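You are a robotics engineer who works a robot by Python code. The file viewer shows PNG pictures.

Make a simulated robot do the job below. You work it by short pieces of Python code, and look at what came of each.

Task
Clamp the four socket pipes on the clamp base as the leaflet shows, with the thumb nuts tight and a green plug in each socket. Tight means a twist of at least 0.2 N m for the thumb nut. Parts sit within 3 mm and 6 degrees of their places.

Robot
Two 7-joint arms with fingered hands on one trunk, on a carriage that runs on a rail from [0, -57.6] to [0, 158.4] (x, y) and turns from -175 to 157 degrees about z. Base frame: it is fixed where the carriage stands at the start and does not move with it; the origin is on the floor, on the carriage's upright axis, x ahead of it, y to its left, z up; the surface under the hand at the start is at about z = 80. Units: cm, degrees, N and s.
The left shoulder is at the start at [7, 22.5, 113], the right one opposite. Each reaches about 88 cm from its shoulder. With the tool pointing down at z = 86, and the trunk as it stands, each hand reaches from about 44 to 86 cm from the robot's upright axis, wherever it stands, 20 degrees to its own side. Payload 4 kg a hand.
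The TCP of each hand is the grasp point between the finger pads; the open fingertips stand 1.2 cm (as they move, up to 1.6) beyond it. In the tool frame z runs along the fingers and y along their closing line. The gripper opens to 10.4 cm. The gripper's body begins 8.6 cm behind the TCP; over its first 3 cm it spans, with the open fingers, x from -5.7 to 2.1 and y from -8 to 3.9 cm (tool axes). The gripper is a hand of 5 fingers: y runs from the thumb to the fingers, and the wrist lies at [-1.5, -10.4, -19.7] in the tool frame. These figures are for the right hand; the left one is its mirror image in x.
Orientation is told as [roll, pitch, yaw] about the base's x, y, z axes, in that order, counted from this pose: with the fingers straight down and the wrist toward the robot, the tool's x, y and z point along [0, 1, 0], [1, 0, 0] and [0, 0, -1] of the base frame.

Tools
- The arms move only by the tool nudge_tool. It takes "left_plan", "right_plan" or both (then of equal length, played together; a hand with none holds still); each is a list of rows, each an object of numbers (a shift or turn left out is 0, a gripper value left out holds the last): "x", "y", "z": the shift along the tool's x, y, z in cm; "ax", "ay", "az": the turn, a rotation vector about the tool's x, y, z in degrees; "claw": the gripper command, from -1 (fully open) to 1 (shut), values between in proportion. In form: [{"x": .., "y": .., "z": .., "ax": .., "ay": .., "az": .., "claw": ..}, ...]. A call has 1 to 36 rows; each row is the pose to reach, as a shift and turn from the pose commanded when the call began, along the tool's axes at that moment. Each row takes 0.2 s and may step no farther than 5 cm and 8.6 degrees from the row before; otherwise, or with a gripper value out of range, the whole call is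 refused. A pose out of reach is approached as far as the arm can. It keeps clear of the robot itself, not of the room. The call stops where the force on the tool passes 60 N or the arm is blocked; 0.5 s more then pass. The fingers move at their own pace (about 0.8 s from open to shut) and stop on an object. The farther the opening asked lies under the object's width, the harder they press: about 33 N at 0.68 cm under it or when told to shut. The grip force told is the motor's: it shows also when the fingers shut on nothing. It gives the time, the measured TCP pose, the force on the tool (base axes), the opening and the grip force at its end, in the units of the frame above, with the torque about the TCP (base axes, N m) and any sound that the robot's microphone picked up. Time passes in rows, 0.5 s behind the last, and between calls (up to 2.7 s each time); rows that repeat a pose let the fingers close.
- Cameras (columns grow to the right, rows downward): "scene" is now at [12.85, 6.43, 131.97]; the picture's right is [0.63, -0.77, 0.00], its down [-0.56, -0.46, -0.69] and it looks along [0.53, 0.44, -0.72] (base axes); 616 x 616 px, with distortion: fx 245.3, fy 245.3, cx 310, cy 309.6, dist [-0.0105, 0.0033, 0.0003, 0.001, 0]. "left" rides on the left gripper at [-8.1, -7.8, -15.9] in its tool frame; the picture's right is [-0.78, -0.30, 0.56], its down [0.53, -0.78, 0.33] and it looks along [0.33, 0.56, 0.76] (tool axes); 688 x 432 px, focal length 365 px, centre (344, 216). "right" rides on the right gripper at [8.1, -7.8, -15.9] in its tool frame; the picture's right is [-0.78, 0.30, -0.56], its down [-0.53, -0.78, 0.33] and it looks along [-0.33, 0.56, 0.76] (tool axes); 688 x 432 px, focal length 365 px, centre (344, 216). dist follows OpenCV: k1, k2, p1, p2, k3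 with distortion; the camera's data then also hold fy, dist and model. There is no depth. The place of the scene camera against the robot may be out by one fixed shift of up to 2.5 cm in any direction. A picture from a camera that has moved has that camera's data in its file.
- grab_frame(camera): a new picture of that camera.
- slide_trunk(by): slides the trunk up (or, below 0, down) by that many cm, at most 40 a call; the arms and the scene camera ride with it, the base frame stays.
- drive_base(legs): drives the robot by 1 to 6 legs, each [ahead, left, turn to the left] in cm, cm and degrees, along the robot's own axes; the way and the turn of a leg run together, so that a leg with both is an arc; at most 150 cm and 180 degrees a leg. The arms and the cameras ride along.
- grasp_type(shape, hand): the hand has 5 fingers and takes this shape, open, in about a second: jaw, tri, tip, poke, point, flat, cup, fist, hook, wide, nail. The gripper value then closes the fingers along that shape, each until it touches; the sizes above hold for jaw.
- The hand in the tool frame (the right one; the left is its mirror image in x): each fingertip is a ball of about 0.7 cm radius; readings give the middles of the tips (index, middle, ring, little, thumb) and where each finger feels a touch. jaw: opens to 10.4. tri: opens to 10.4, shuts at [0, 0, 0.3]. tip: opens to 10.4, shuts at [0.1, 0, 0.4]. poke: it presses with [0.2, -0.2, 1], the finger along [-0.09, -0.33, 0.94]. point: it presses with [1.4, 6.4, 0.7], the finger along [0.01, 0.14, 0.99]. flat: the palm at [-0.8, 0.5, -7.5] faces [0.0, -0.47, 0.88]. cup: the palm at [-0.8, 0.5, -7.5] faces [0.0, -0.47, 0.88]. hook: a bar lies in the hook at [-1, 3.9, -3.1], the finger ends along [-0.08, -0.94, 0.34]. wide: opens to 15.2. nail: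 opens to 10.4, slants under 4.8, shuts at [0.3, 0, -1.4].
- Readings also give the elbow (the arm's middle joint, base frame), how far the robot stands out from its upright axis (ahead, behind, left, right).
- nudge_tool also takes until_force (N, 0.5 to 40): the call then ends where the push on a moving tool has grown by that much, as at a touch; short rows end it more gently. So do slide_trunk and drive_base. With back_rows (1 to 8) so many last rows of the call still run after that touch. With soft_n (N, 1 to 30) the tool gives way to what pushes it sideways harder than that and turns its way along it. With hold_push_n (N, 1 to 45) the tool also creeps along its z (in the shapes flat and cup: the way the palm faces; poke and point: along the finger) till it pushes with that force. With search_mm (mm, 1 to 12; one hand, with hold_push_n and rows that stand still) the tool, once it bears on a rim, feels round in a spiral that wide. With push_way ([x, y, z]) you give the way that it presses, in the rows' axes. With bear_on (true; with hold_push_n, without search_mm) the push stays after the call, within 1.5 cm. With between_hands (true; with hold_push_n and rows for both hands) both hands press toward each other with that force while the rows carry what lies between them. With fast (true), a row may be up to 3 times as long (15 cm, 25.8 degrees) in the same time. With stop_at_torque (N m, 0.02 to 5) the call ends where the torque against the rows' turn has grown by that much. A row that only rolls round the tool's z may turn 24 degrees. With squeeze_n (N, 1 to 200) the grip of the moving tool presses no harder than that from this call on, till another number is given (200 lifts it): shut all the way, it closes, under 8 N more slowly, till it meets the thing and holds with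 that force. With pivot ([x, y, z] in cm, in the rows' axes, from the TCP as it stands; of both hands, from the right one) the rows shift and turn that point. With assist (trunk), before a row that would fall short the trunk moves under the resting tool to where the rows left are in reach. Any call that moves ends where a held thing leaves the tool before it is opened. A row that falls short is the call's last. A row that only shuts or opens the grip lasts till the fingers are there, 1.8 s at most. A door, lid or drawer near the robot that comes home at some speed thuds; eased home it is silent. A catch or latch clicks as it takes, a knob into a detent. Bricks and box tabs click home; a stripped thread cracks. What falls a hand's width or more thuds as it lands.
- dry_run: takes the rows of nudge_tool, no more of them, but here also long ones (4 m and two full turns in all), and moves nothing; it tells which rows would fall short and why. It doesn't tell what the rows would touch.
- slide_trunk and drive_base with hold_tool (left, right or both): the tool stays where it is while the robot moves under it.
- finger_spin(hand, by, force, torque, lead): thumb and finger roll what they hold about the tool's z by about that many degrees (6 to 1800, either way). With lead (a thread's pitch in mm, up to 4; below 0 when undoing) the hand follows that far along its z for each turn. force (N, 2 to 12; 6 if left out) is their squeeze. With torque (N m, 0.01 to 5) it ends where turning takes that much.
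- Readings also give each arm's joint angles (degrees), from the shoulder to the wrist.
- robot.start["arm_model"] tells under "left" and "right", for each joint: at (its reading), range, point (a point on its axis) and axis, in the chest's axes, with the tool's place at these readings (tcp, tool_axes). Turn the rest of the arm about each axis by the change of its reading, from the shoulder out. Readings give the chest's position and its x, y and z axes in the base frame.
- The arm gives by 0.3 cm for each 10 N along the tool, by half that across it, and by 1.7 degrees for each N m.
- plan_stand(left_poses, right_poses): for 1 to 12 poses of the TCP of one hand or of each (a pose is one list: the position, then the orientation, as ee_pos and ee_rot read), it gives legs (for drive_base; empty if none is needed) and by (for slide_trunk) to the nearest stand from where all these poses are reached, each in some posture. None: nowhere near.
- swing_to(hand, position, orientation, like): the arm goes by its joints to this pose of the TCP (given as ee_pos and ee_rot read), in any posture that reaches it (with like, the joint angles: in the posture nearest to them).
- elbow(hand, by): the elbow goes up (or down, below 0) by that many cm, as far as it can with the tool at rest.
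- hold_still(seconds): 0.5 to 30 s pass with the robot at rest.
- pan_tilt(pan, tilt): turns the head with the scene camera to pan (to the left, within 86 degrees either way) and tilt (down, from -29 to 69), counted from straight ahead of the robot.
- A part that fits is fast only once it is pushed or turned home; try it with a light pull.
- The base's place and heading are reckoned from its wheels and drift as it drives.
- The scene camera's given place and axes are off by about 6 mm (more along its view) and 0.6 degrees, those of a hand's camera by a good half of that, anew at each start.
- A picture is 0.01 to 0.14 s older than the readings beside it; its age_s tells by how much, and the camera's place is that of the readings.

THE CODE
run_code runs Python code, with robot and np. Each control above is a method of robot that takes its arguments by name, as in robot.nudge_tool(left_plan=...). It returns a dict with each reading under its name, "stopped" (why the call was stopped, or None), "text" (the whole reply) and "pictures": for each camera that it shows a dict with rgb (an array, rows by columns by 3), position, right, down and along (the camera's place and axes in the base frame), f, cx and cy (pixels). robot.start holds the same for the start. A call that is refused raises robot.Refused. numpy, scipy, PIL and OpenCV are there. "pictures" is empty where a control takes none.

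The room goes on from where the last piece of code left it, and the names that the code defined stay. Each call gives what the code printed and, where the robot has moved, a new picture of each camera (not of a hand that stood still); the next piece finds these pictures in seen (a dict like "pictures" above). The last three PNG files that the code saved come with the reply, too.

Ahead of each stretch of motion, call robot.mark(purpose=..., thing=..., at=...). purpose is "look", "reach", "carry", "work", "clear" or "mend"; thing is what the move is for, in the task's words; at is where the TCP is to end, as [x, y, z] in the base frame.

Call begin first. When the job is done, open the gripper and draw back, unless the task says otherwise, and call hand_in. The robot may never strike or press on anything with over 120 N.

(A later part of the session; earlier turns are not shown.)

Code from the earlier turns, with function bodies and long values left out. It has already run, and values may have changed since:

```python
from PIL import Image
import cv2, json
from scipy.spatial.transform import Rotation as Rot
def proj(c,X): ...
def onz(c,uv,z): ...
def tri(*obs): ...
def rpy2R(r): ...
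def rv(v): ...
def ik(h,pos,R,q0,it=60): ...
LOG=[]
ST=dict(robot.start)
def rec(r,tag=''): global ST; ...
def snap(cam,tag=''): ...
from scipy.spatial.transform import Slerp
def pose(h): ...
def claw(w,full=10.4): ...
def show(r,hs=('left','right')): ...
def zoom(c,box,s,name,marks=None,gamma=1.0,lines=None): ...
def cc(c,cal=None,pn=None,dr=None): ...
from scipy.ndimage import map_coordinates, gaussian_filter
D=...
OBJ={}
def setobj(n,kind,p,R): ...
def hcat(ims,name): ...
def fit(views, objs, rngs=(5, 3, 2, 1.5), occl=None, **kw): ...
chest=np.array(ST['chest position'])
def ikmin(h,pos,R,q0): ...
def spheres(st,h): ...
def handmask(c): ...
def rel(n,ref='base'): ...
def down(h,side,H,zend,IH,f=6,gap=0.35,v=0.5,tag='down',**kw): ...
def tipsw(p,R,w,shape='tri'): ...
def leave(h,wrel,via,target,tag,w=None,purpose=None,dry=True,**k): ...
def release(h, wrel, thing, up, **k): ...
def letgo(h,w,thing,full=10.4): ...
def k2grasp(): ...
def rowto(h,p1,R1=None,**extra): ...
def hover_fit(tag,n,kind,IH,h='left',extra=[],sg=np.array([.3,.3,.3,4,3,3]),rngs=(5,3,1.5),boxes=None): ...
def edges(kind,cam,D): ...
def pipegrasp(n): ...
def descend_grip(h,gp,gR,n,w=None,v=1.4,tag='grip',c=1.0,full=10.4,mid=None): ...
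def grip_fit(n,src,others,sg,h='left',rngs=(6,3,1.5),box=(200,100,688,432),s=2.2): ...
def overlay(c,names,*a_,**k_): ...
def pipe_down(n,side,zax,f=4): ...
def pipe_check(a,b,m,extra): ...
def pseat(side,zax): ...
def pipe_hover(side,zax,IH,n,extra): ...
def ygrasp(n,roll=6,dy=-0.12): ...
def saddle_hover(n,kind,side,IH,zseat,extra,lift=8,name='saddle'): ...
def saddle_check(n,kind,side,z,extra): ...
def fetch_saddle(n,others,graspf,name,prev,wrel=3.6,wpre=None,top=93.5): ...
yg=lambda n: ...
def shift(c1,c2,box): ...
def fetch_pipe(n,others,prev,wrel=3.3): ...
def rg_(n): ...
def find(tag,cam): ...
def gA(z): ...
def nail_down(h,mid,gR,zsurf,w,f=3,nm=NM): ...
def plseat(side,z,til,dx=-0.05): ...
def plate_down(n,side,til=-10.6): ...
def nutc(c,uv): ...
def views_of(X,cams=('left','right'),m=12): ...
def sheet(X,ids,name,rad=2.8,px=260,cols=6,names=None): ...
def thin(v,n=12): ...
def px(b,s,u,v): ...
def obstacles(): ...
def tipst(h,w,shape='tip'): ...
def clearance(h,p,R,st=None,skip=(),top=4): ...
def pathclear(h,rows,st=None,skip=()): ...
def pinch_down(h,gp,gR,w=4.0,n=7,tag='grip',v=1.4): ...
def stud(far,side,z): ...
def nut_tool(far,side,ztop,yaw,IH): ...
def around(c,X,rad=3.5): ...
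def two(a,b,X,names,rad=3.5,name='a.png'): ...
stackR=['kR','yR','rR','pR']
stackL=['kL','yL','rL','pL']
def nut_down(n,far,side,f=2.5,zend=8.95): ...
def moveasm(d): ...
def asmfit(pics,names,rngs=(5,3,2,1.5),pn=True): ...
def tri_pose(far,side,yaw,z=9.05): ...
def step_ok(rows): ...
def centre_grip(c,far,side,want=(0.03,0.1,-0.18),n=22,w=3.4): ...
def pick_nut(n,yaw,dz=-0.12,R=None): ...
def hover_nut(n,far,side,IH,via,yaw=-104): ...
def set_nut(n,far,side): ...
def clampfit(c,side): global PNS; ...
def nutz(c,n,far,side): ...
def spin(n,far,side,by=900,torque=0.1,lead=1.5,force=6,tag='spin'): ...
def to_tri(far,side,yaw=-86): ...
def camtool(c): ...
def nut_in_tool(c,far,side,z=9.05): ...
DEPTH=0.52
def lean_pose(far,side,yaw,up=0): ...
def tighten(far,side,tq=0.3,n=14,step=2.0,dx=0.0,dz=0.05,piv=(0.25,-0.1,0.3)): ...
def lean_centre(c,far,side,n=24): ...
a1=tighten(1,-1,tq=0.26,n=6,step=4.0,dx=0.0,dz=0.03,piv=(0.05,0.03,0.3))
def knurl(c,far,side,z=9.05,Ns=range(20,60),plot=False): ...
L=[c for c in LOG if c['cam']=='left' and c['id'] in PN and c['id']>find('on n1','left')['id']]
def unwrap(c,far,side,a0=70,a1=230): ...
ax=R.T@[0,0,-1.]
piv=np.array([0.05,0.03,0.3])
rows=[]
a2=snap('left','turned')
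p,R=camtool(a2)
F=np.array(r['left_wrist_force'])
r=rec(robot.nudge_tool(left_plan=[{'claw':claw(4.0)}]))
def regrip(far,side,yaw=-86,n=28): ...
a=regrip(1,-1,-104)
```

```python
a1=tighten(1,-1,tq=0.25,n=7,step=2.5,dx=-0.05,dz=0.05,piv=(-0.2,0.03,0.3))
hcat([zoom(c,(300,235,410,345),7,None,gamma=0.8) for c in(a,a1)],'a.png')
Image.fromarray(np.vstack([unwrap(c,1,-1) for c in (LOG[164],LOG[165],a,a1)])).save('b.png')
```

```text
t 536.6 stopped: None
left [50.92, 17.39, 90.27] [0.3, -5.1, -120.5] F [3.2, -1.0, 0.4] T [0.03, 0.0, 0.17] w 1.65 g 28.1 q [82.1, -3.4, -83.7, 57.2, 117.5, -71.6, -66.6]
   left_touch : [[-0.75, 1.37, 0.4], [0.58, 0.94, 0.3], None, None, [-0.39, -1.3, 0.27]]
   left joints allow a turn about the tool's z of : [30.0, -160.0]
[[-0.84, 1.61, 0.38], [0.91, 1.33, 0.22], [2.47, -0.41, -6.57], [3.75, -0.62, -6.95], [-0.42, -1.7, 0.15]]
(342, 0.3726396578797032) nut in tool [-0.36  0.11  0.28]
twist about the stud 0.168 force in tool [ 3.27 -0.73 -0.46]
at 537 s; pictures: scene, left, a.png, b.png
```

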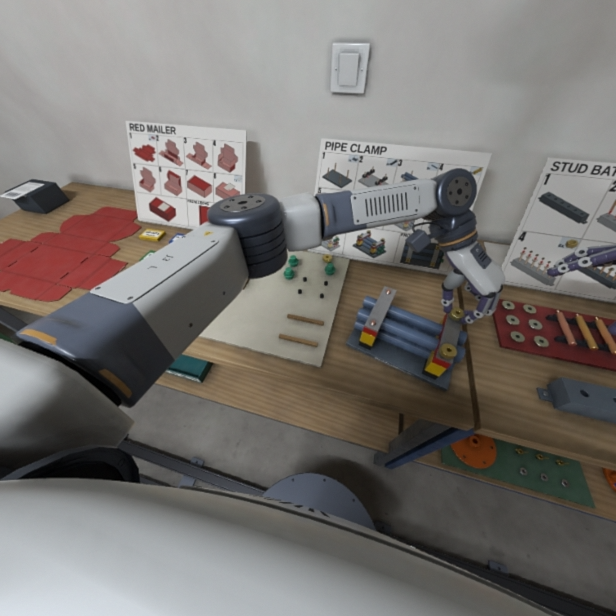

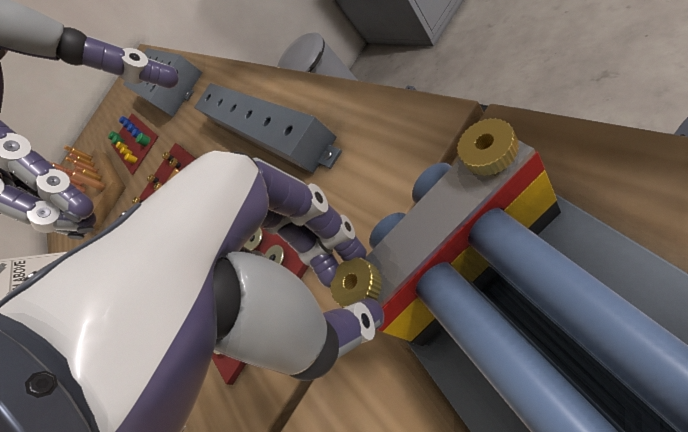

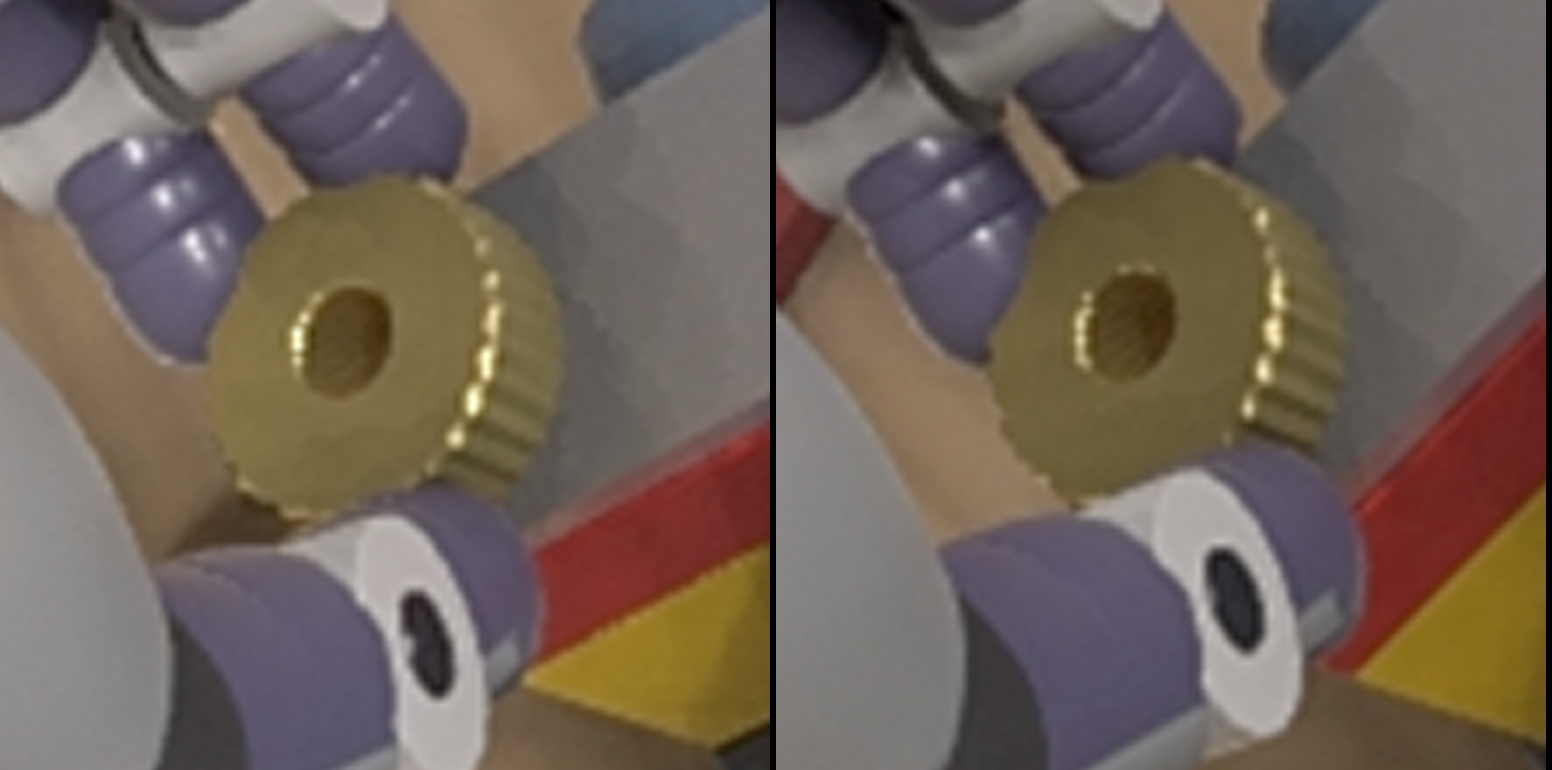

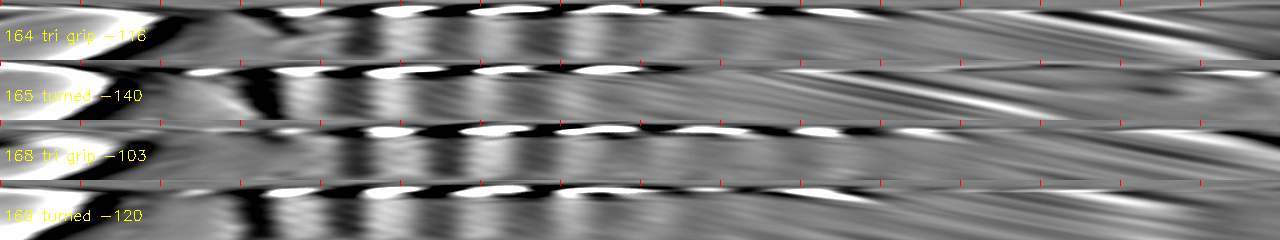

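```python
for k in range(3):
    r=rec(robot.hold_still(seconds=0.5)); print(r['clock'],r['left_ft_torque'],r['left_wrist_force'],r['left_fingertips'][4],r['left_grip_force'])
print(r['text'][-700:])
```

```text
537.1 [0.05, 0.03, 0.17] [3.0, -0.7, 1.6] [-0.42, -1.65, 0.24] 28.1
537.6 [0.02, 0.01, 0.16] [1.2, 1.2, 0.4] [-0.32, -1.73, 0.21] 28.1
538.1 [0.0, 0.01, 0.21] [1.9, 2.7, 0.7] [-0.18, -1.76, 0.16] 28.5
ht_ee_rot: [24.2, -7.9, 33.9]
right_wrist_force: [0.1, 0.4, -0.4]
right_mean force: [-0.06, -0.14, -0.42]
right_ft_torque: [-0.01, -0.01, 0.02]
right_width: 10.37
right_grip_force: 0.1
right_shape: jaw
right_fingertips: [[0.6, 5.86, 0.33], [-1.08, 5.89, 0.36], [-2.74, 5.91, 0.02], [-4.36, 5.67, -1.9], [0.05, -5.94, 0.22]]
right_joint angles: [45.6, 75.3, -33.7, 97.7, 115.9, -66.8, -14.0]
right_elbow: [15.27, -19.83, 107.59]
trunk travel left (down, up): [-62.5, 31.5]
robot x, y, heading: [0.1, 34.84, 0.5]
stands out: [64.3, 22.8, 145.2, 114.9]
chest position: [-0.06, 35.21, 112.96]
chest axes: [[1.0, 0.003, -0.0002], [-0.003, 1.0, -0.0003], [0.0002, 0.0003, 1.0]]
head pan, tilt: [14.9, 51.9]
at 538 s; pictures: scene
```

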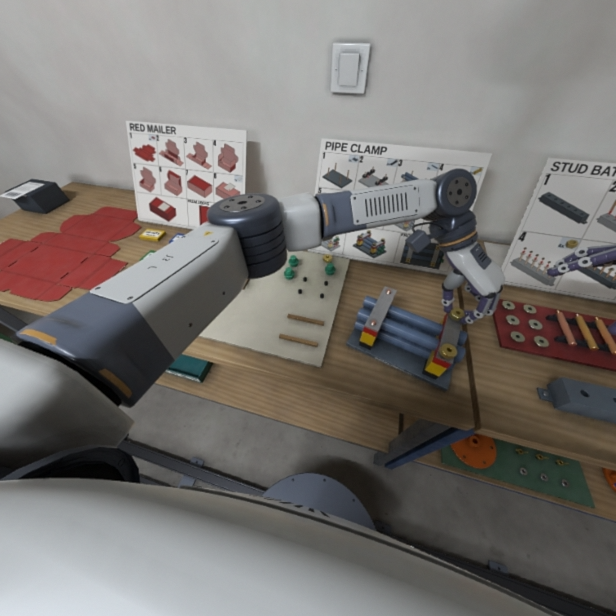

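```python
a2=snap('left','held'); print(clampfit(a2,-1),'nut in tool',nut_in_tool(a2,1,-1,9.05-DEPTH),ST['left_ft_torque'],ST['left_wrist_force'],ST['left_fingertips'],ST['clock'])
hcat([zoom(c,(300,235,410,345),7,None,gamma=0.8) for c in(a1,a2)],'a.png')
Image.fromarray(np.vstack([unwrap(c,1,-1) for c in (a,a1,a2)])).save('b.png')
```

```text
(339, 0.31067184606318565) nut in tool [-0.2   0.13  0.28] [0.0, 0.01, 0.21] [1.9, 2.7, 0.7] [[-0.65, 1.69, 0.4], [1.08, 1.3, 0.29], [2.47, -0.41, -6.57], [3.75, -0.62, -6.95], [-0.18, -1.76, 0.16]] 538.1
at 538 s; pictures: a.png, b.png
```

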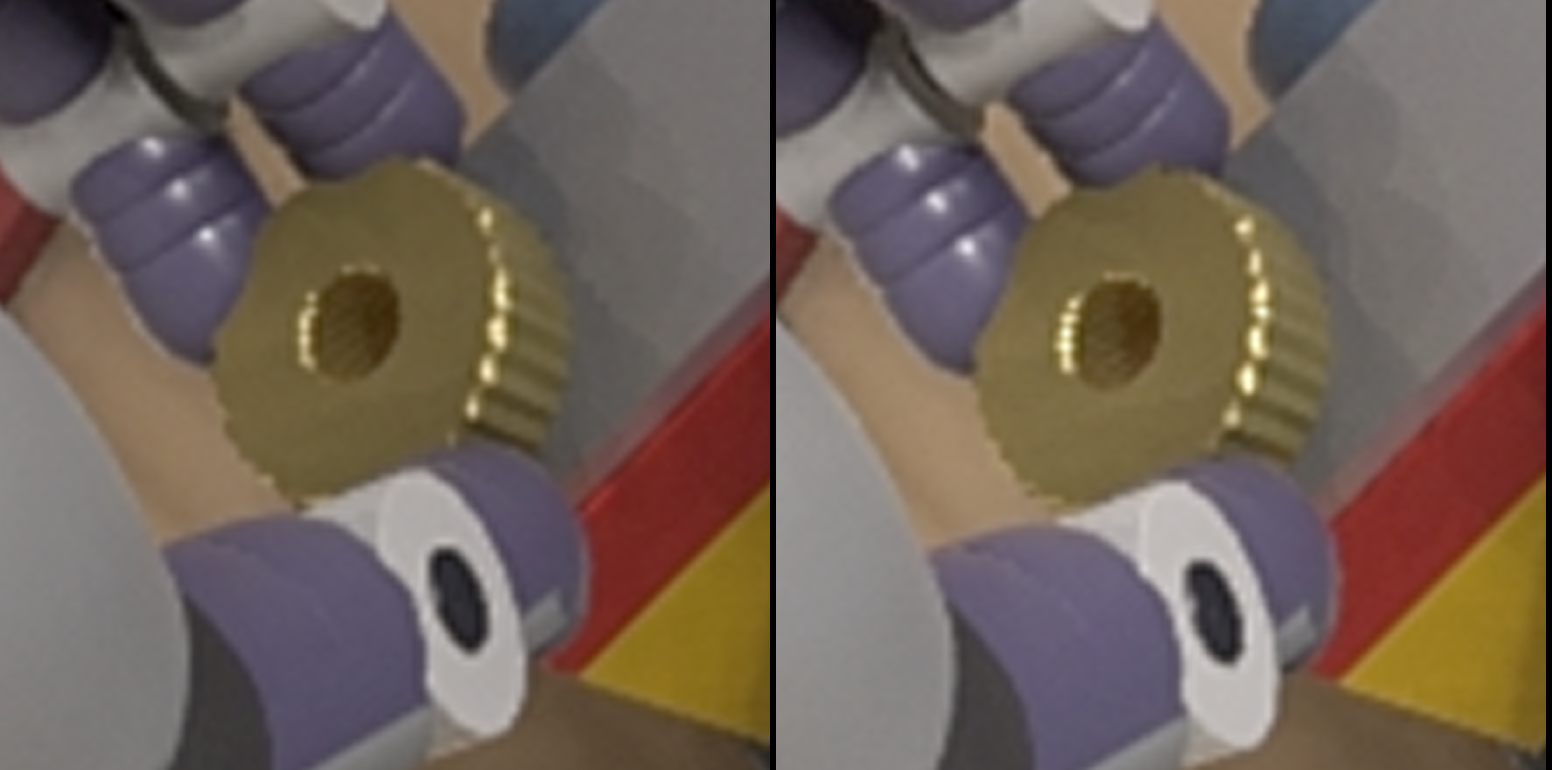

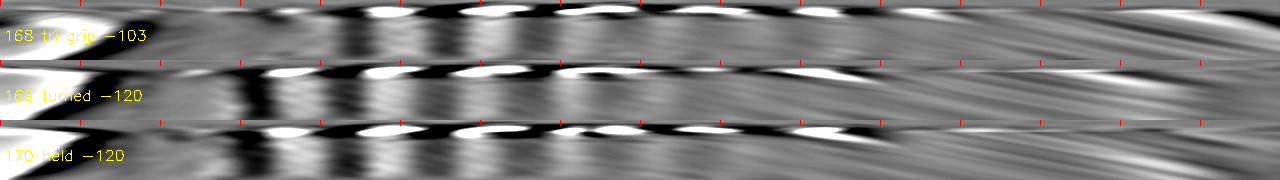

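```python
a3=tighten(1,-1,tq=0.1,n=6,step=2.5,dx=0.0,dz=0.03,piv=(-0.2,0.1,0.3))
for k in range(2):
    r=rec(robot.hold_still(seconds=0.5)); print(r['clock'],r['left_ft_torque'],r['left_wrist_force'],r['left_fingertips'][4],r['left_grip_force'])
hcat([zoom(c,(300,235,410,345),7,None,gamma=0.8) for c in(a2,a3)],'a.png')
Image.fromarray(np.vstack([unwrap(c,1,-1) for c in (a,a1,a2,a3)])).save('b.png')
```

```text
t 540.1 stopped: None
left [50.19, 16.48, 90.51] [0.3, -5.9, -136.4] F [-5.3, -12.2, 3.7] T [-0.07, -0.02, 0.05] w 0.18 g 27.9 q [82.2, -12.1, -81.3, 42.1, 119.9, -85.8, -84.3]
   left_touch : [[-0.39, 0.41, 0.35], None, None, None, None]
   left joints allow a turn about the tool's z of : [10.0, -170.0]
[[-0.48, 0.7, 0.42], [0.89, 0.78, 0.39], [2.47, -0.41, -6.57], [3.75, -0.62, -6.95], [0.96, 0.53, -0.38]]
(382, 0.3440359254778721) nut in tool [-0.34 -0.97  0.43]
twist about the stud 0.056 force in tool [ 5.21 12.55 -2.45]
540.6 [-0.1, 0.06, 0.08] [-5.6, -12.8, 2.2] [0.96, 0.53, -0.38] 28.2
541.1 [-0.04, 0.02, 0.11] [-6.9, -13.4, 2.9] [0.8, 0.57, -0.35] 27.8
at 541 s; pictures: scene, left, a.png, b.png
```

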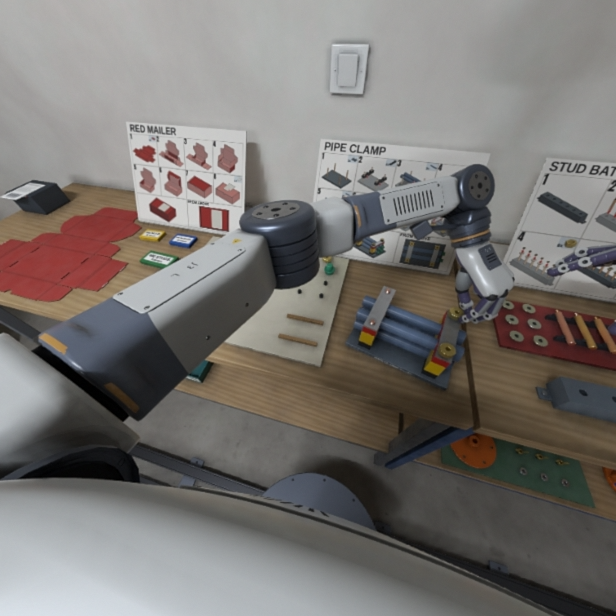

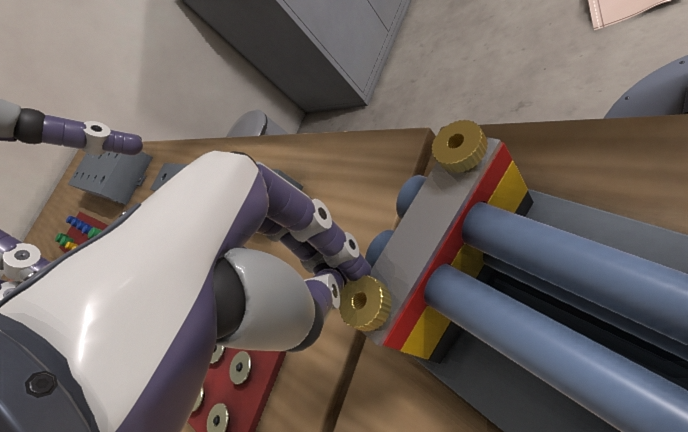

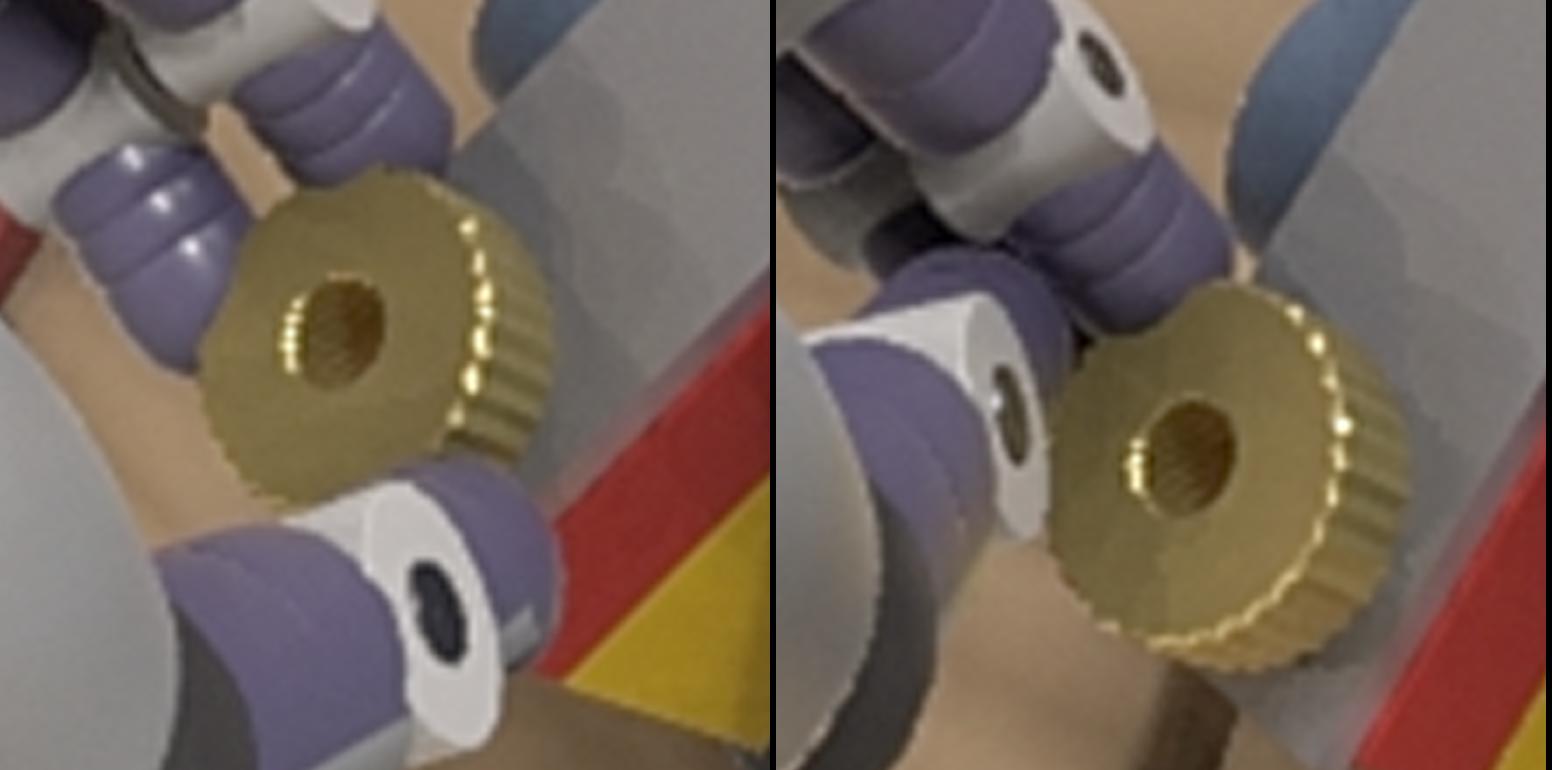

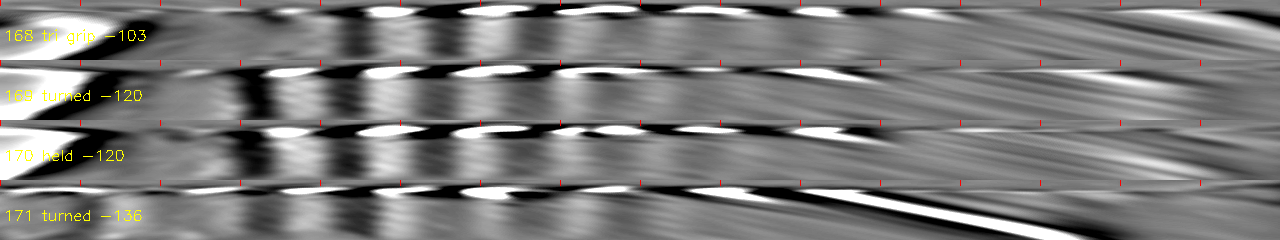

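```python
robot.mark(purpose='clear',thing='thumb nut',at=[50.7,17.4,91.5])
r=rec(robot.nudge_tool(left_plan=[{'z':-0.4,'claw':claw(4.2)},{'z':-0.9,'claw':claw(4.2)},{'z':-1.4,'claw':claw(4.2)}])); show(r,('left',))
a=snap('left','open'); b=snap('right','open'); asmfit([a,b],['base']+stackR+stackL+['n2s','n1s'])
hcat([overlay(a,['n1s','n2s','base','rR','pR'],(280,110,600,410),2.6,save=False),overlay(b,['pR','pL','n2s','base'],(0,40,300,340),2.6,save=False)],'a.png')
# third nut: right camera now, and earlier ones
R_=find('pre n1','right'); X3=onz(cc(R_),px((0,40),2.6,1456-864,54),82.37); print(X3)
setobj('n3','nut',X3,np.eye(3)); ids=thin(views_of(X3),6); print(ids)
sheet(X3,[R_['id']]+ids,'b.png',rad=5,names=['n3'])
```

```text
t 542.3 stopped: None
left [50.88, 17.29, 91.6] [0.1, -5.2, -136.0] F [0.1, 0.1, 0.3] T [-0.02, -0.01, 0.03] w 4.75 g 0.0 q [83.3, -11.8, -80.6, 41.5, 119.7, -87.3, -83.9]
   left joints allow a turn about the tool's z of : [10.0, -160.0]
base [47.62 25.3  81.41] [  0.     0.   -13.88] n 952 med 0.33 [array([ 0.03,  0.01,  0.01,  0.1 , -0.04, -0.01]), array([-0.03, -0.01, -0.01,  0.  ,  0.06,  0.06])]
[70.37 49.04 82.37]
[4, 10, 131, 2]
at 542 s; pictures: scene, left, a.png, b.png
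```

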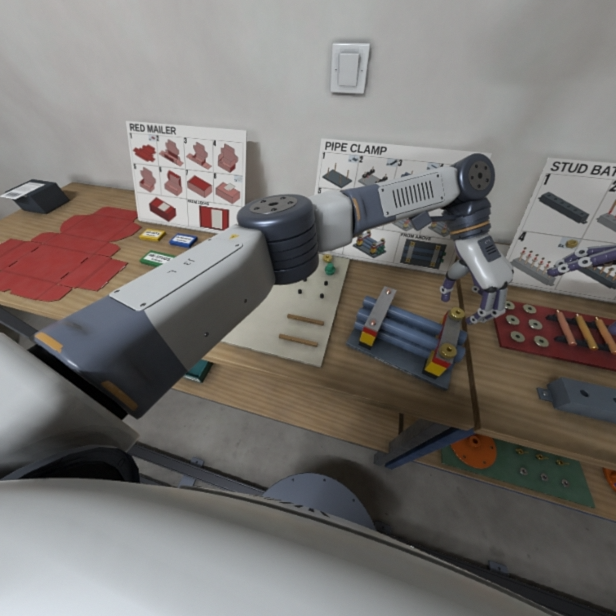

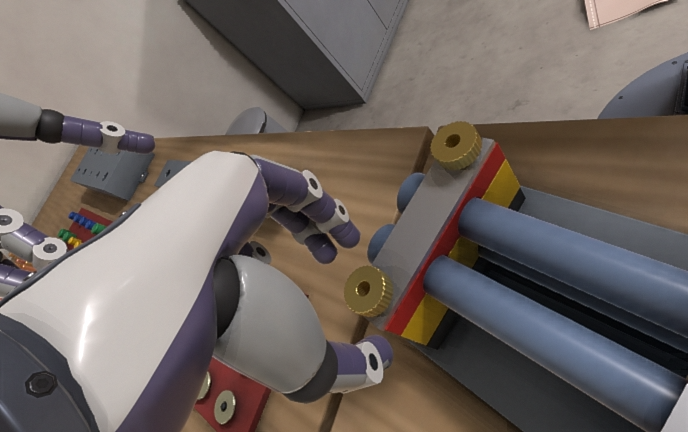

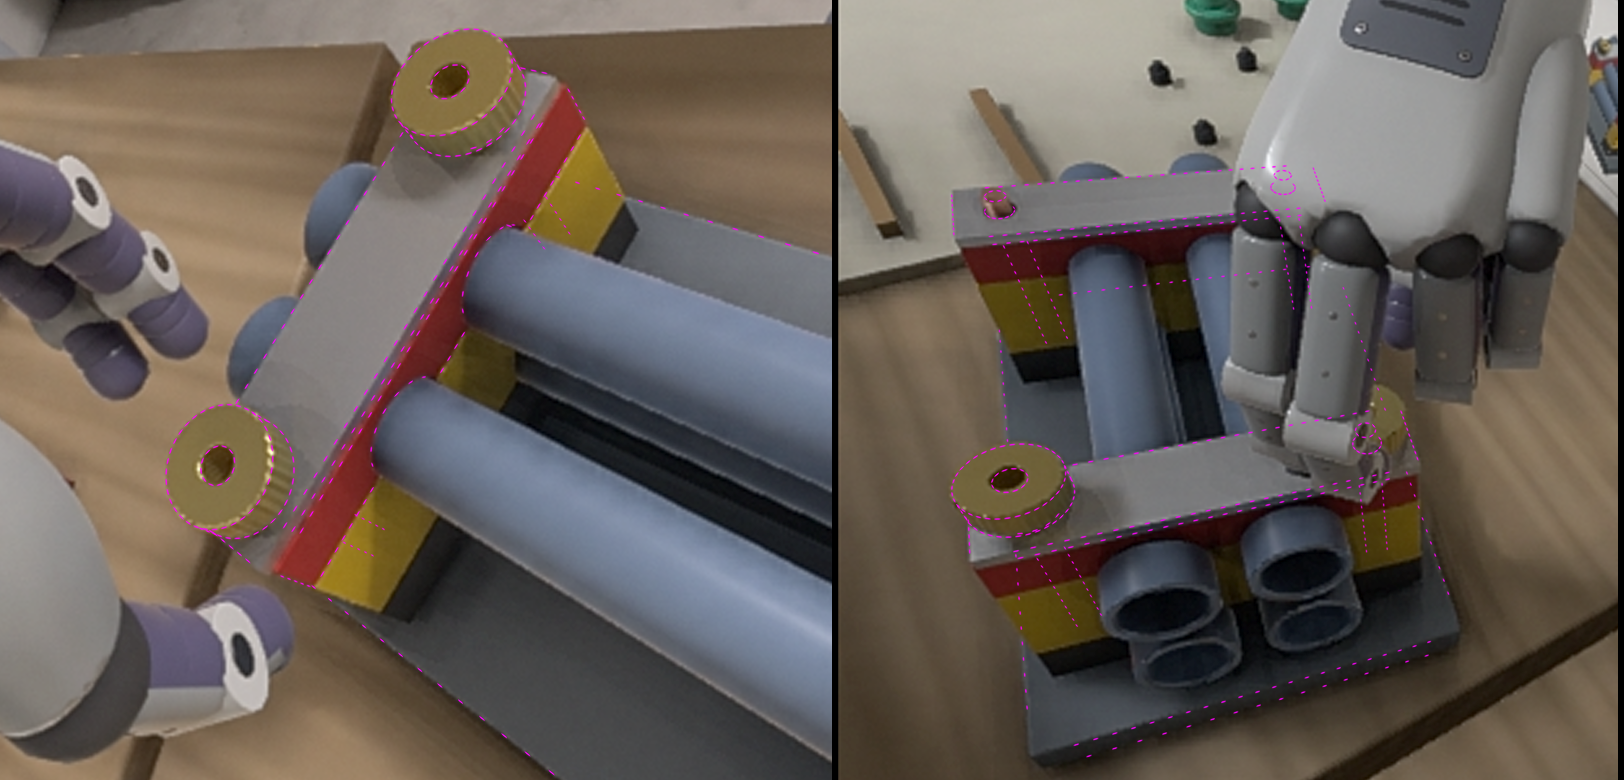

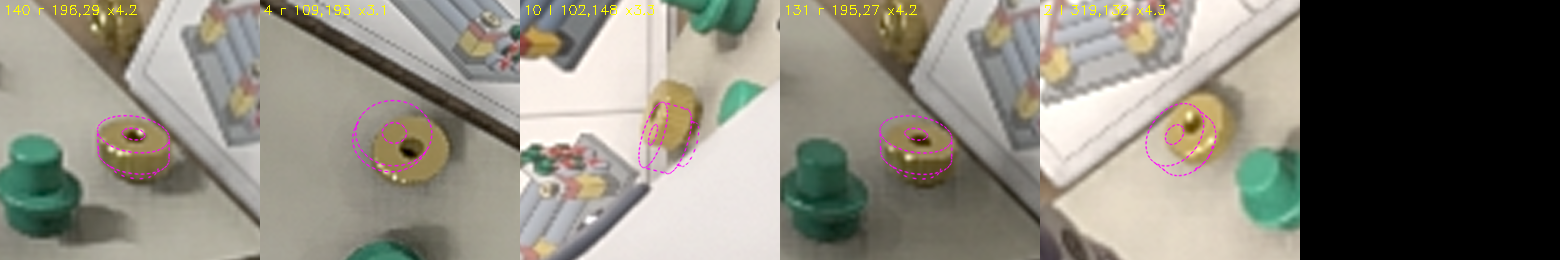

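```python
P3=[onz(cc(LOG[4]),px((109,193),3.1,409-260,148),82.37),onz(cc(LOG[10]),px((102,148),3.3,656-520,112),82.37),onz(cc(LOG[2]),px((319,132),4.3,1191-1040,122),82.37)]; print(np.round(P3,2))
OBJ['n3']['p']=np.mean(P3,0)
G={'g1':[60.6,56.8,82.5],'g2':[65.8,57.3,82.5],'g3':[65.5,46.5,82.5],'g4':[84.8,63.1,81.7]}
for n,p_ in G.items(): setobj(n,'plug',p_,np.eye(3)); print(n,thin(views_of(np.array(p_))))
sheet(OBJ['g1']['p'],thin(views_of(OBJ['g1']['p'])),'a.png',rad=3.5,names=['g1'])
sheet(OBJ['g2']['p'],thin(views_of(OBJ['g2']['p'])),'b.png',rad=3.5,names=['g2'])
sheet(OBJ['g4']['p'],thin(views_of(OBJ['g4']['p'])),'c.png',rad=3.5,names=['g4'])
LOOSE=['n3','n4','g1','g2','g3','g4']
for yaw in(-130,-115,-100,-85,-70,-55,-40): print(yaw,clearance('left',OBJ['n3']['p']+[0,0,-0.1],[0,0,yaw],tipst('left',4.0),skip=('n3','mat','table'),top=2),ik('left',OBJ['n3']['p']-chest,rpy2R([0,0,yaw]),[70,10,-80,70,100,-60,-30])[1:])
```

```text
[[70.11 48.27 82.37]
 [69.93 48.28 82.37]
 [70.26 48.19 82.37]]
g1 [52, 50, 59, 57, 64, 4, 3, 19, 16, 131, 2]
g2 [31, 29, 52, 50, 57, 4, 11, 3, 131]
g3 [4, 3, 10, 131, 2, 19, 16]
g4 [24, 22, 29, 103, 101, 4, 60, 27, 3, 131]
-130 [(-0.49, 'leaflet', [1.5, -14.0, -24.0]), (-0.26, 'g3', [-0.1, 3.7, -0.8])] (np.float64(4.433071337733417), np.float64(19.57278174774997))
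-115 [(0.48, 'g3', [-0.2, 3.9, -1.2]), (0.9, 'g3k', [-0.4, 4.4, -2.2])] (np.float64(3.0818716381936286), np.float64(20.645200360750586))
-100 [(0.81, 'leaflet', [4.3, 0.3, -4.2]), (1.45, 'g3', [-0.2, 3.9, -1.2])] (np.float64(1.3419801090169134), np.float64(17.749111226903942))
-85 [(0.2, 'leaflet', [4.4, 2.6, -3.9]), (2.44, 'g3', [-0.2, 3.9, -1.2])] (np.float64(5.0209290067067676e-14), np.float64(28.111346940180024))
-70 [(-0.19, 'leaflet', [4.4, 2.6, -3.9]), (2.69, 'g3', [-0.0, -2.8, 0.3])] (np.float64(4.8494417656207554e-14), np.float64(43.471386576913815))
-55 [(-0.25, 'leaflet', [4.4, 2.6, -3.9]), (2.05, 'g3', [-0.0, -2.8, 0.3])] (np.float64(9.684006171268504e-14), np.float64(48.43075678306904))
-40 [(0.0, 'leaflet', [4.4, 2.6, -3.9]), (1.37, 'g3', [-0.0, -2.8, 0.3])] (np.float64(4.254238210165234e-14), np.float64(51.62174391795459))
at 542 s; pictures: a.png, b.png, c.png
```

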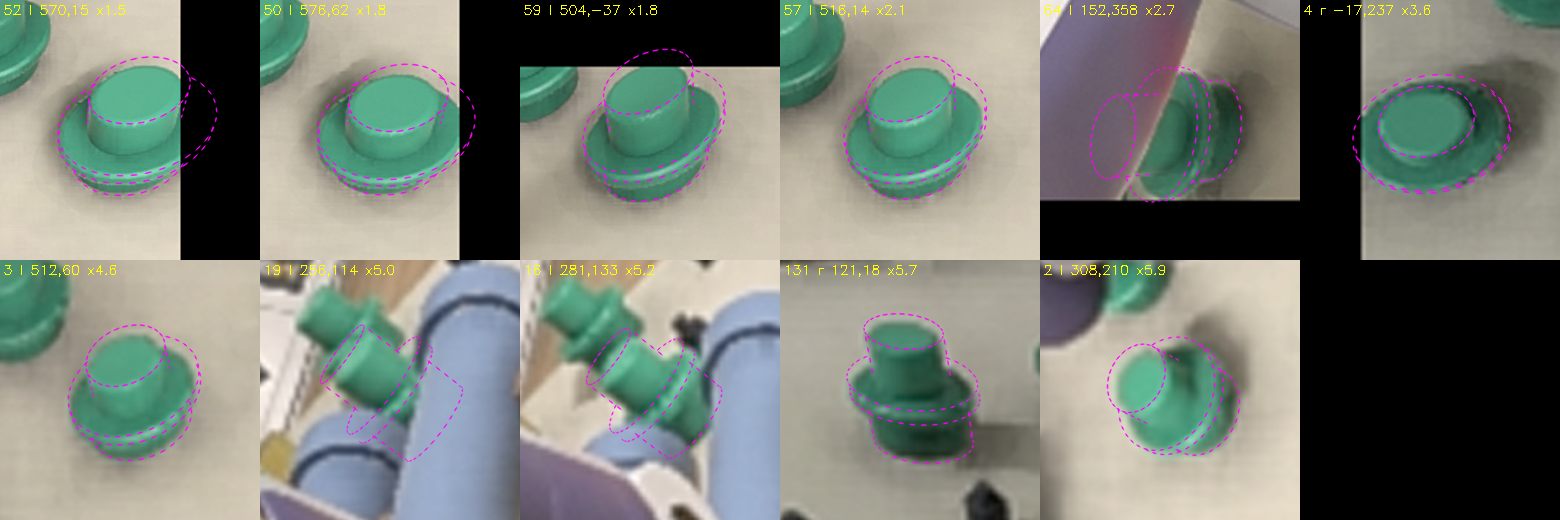

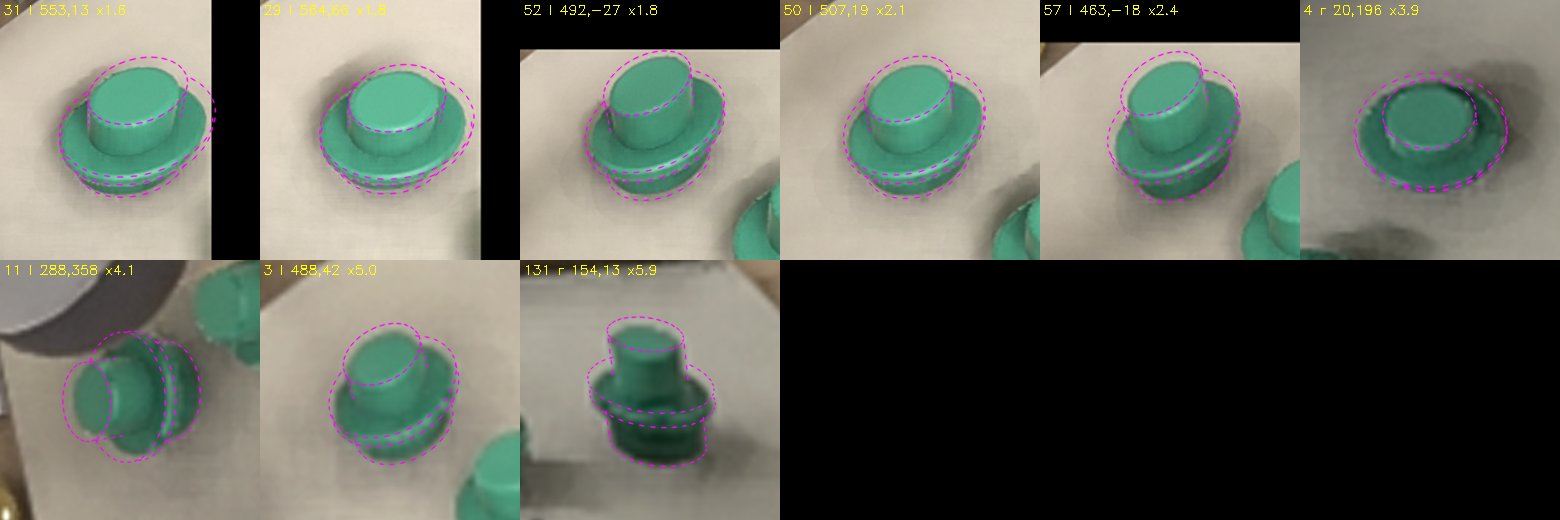

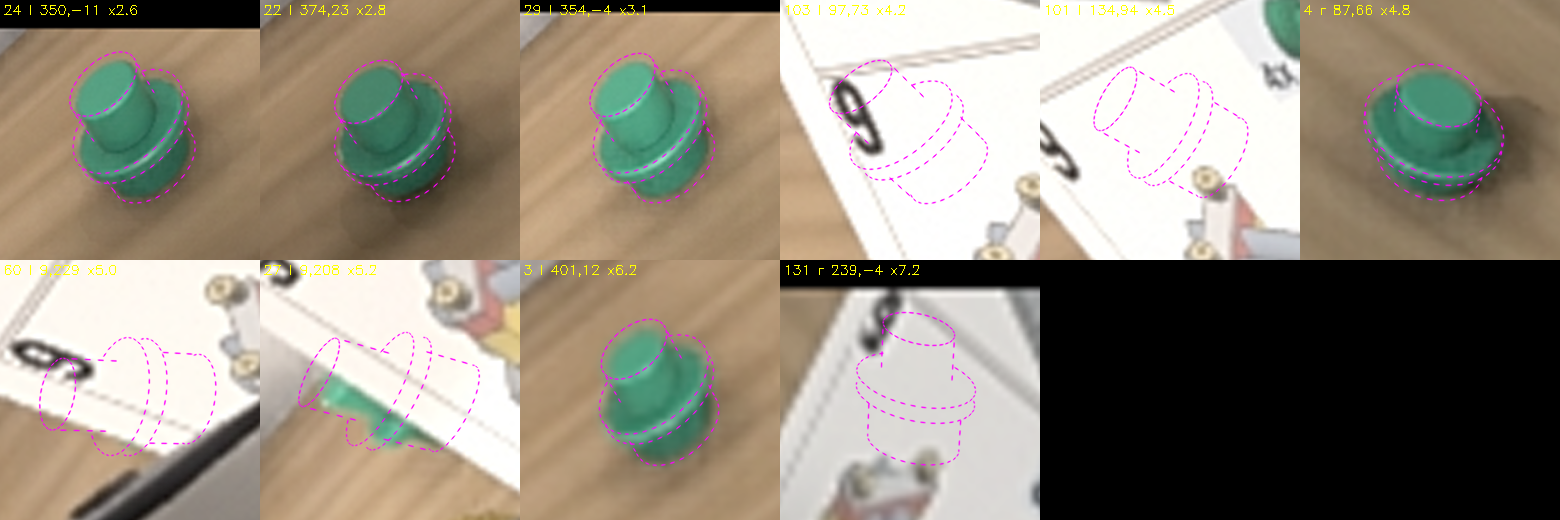

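```python
for n in G: OBJ[n]['p'][2]-=0.1
D.update(kH=1.3,kR=0.9,fR=1.53,gR=1.2)
vw=[(LOG[i],['g1']) for i in(52,50,59,57,3)]+[(LOG[i],['g2']) for i in(31,29,52,50,57,11,3)]+[(LOG[i],['g4']) for i in(24,22,29,3)]+[(find('pre n1','right'),['g1','g2','g3'])]+[(LOG[i],['g3']) for i in (4,2,3)]
print(fit(vw,{n:np.array([1,1,0.3,.001,.001,.001]) for n in G},dims=['gR','gH','fR','fH','kR','kH'],rngs=(5,4,3,2,1.5))[1:])
print({n:OBJ[n]['p'] for n in G},{k:round(D[k],2) for k in['gR','gH','fR','fH','kR','kH']})
sheet(OBJ['g2']['p'],[31,29,52,50,57,11],'b.png',rad=3,names=['g2'])
hcat([zoom(LOG[103],(80,20,340,280),3,None),zoom(find('pre n1','right'),(190,0,450,260),3,None)],'a.png')
hcat([zoom(LOG[4],(60,0,400,300),2.4,None),zoom(LOG[2],(160,0,480,260),2.6,None)],'c.png')
```

```text
(2278, 0.40938019725814834)
{'g1': array([60.54, 56.9 , 82.64]), 'g2': array([65.84, 57.29, 82.55]), 'g3': array([65.12, 46.31, 82.66]), 'g4': array([85.17, 63.1 , 81.57])} {'gR': np.float64(1.23), 'gH': np.float64(1.29), 'fR': np.float64(1.53), 'fH': np.float64(0.02), 'kR': np.float64(0.89), 'kH': np.float64(1.41)}
at 542 s; pictures: b.png, a.png, c.png
```

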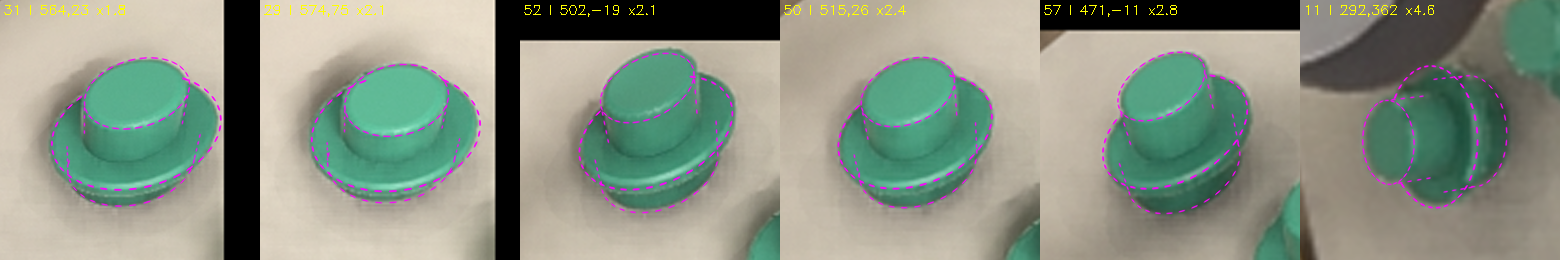

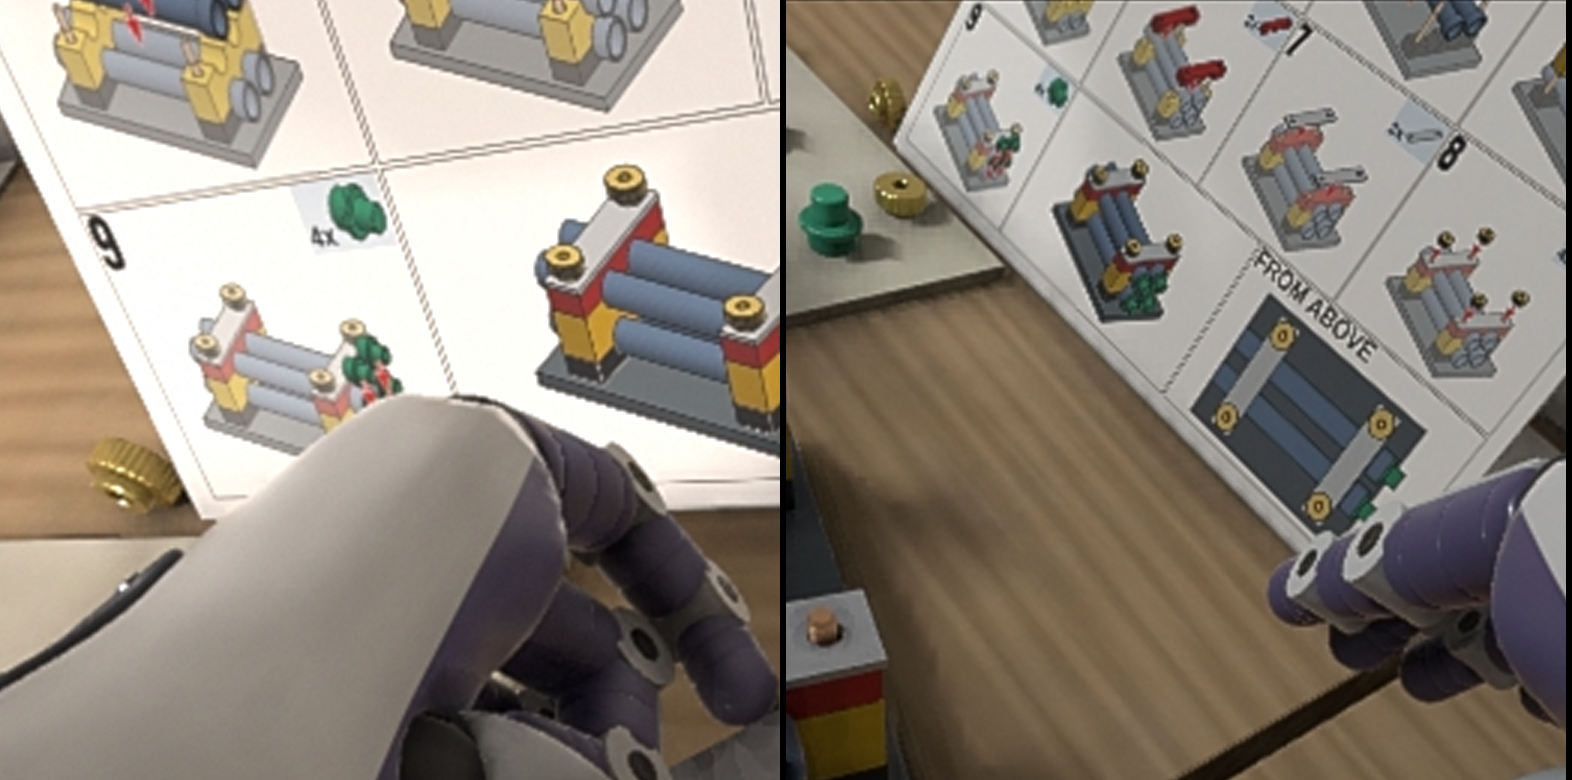

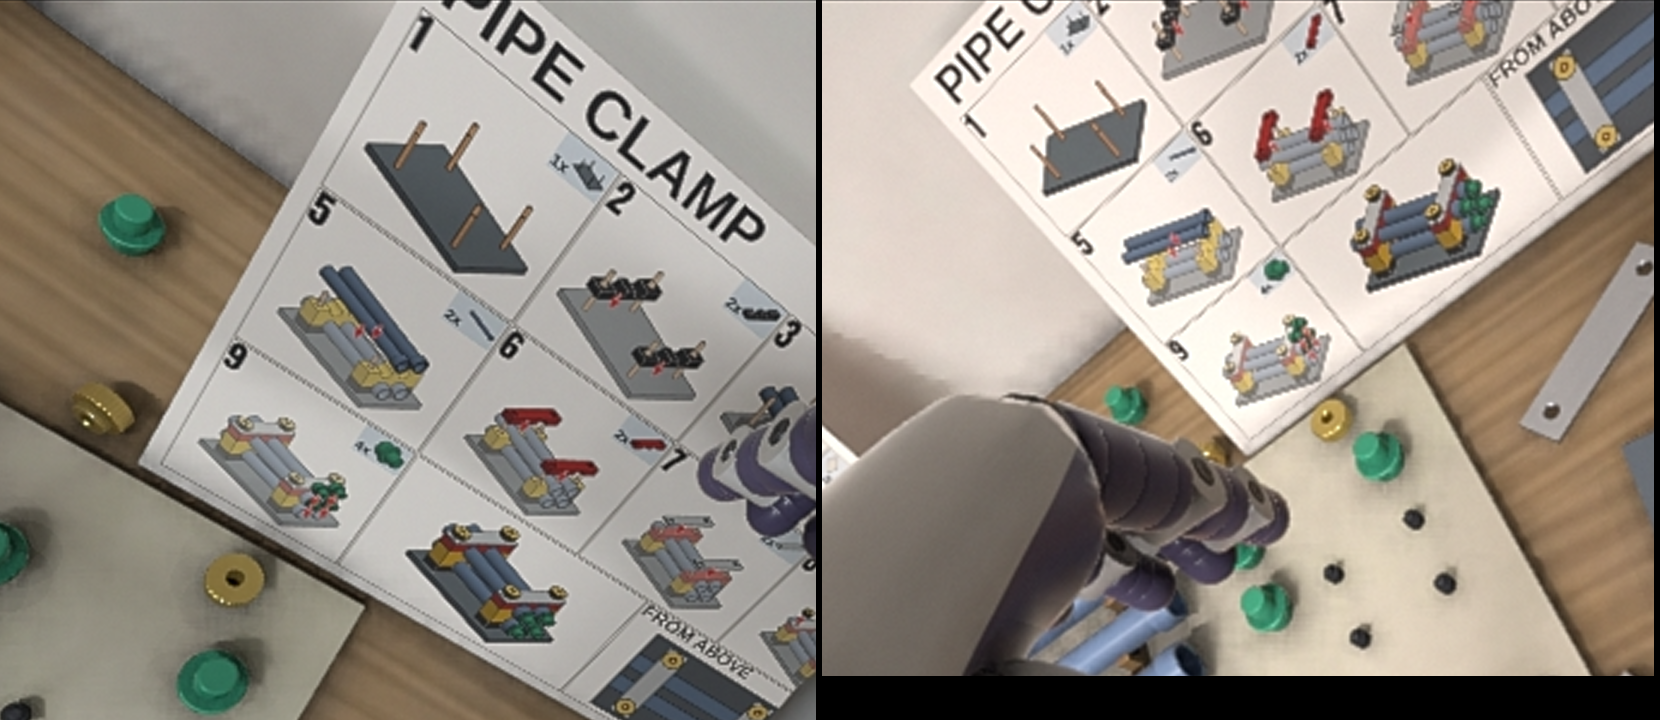

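```python
A=lambda u,v:(cc(LOG[103]),px((80,20),3,u,v)); Bq=lambda u,v:(cc(find('pre n1','right')),px((190,0),3,u-786,v)); C=lambda u,v:(cc(LOG[4]),px((60,0),2.4,u,v)); E=lambda u,v:(cc(LOG[2]),px((160,0),2.6,u-822,v))
pts={'corner':tri(A(202,520),Bq(893,148),C(139,463),E(1246,452)),'x9':tri(A(378,167),Bq(1081,86),C(419,455),E(1281,245)),'l9':tri(A(80,211),C(234,338),E(1163,346)),'x5':tri(C(513,326),E(1192,121)),'topleft':tri(C(424,8),E(957,116)),'b':tri(Bq(1001,232),C(340,564),E(1364,350)),'x7':tri(Bq(1198,184),C(579,553),E(1410,133)),'fa':tri(Bq(1163,392),C(559,689),E(1561,199))}
for k,(X,e) in pts.items(): print(k,X,np.abs(e).max())
Xs=np.array([v[0] for v in pts.values()]); co=np.linalg.lstsq(np.c_[np.ones(len(Xs)),Xs[:,1]-48,Xs[:,2]-86],Xs[:,0],rcond=None)[0]; print(co)
D.update(fH=0.3,kH=1.25,gH=1.35)
for n in G: OBJ[n]['p'][2]=82.4 if n!='g4' else 81.55
```

```text
corner [73.44 55.17 80.76] 0.9
x9 [78.09 44.23 89.02] 1.6
l9 [78.2  54.36 88.81] 0.5
x5 [83.25 44.06 95.91] 1.7
topleft [ 86.86  54.31 104.21] 0.3
b [73.83 44.21 81.55] 0.4
x7 [78.2  34.26 89.17] 0.8
fa [73.9  29.34 81.48] 0.9
[76.51 -0.    0.59]
at 542 s; pictures: none, as the robot has not moved
```

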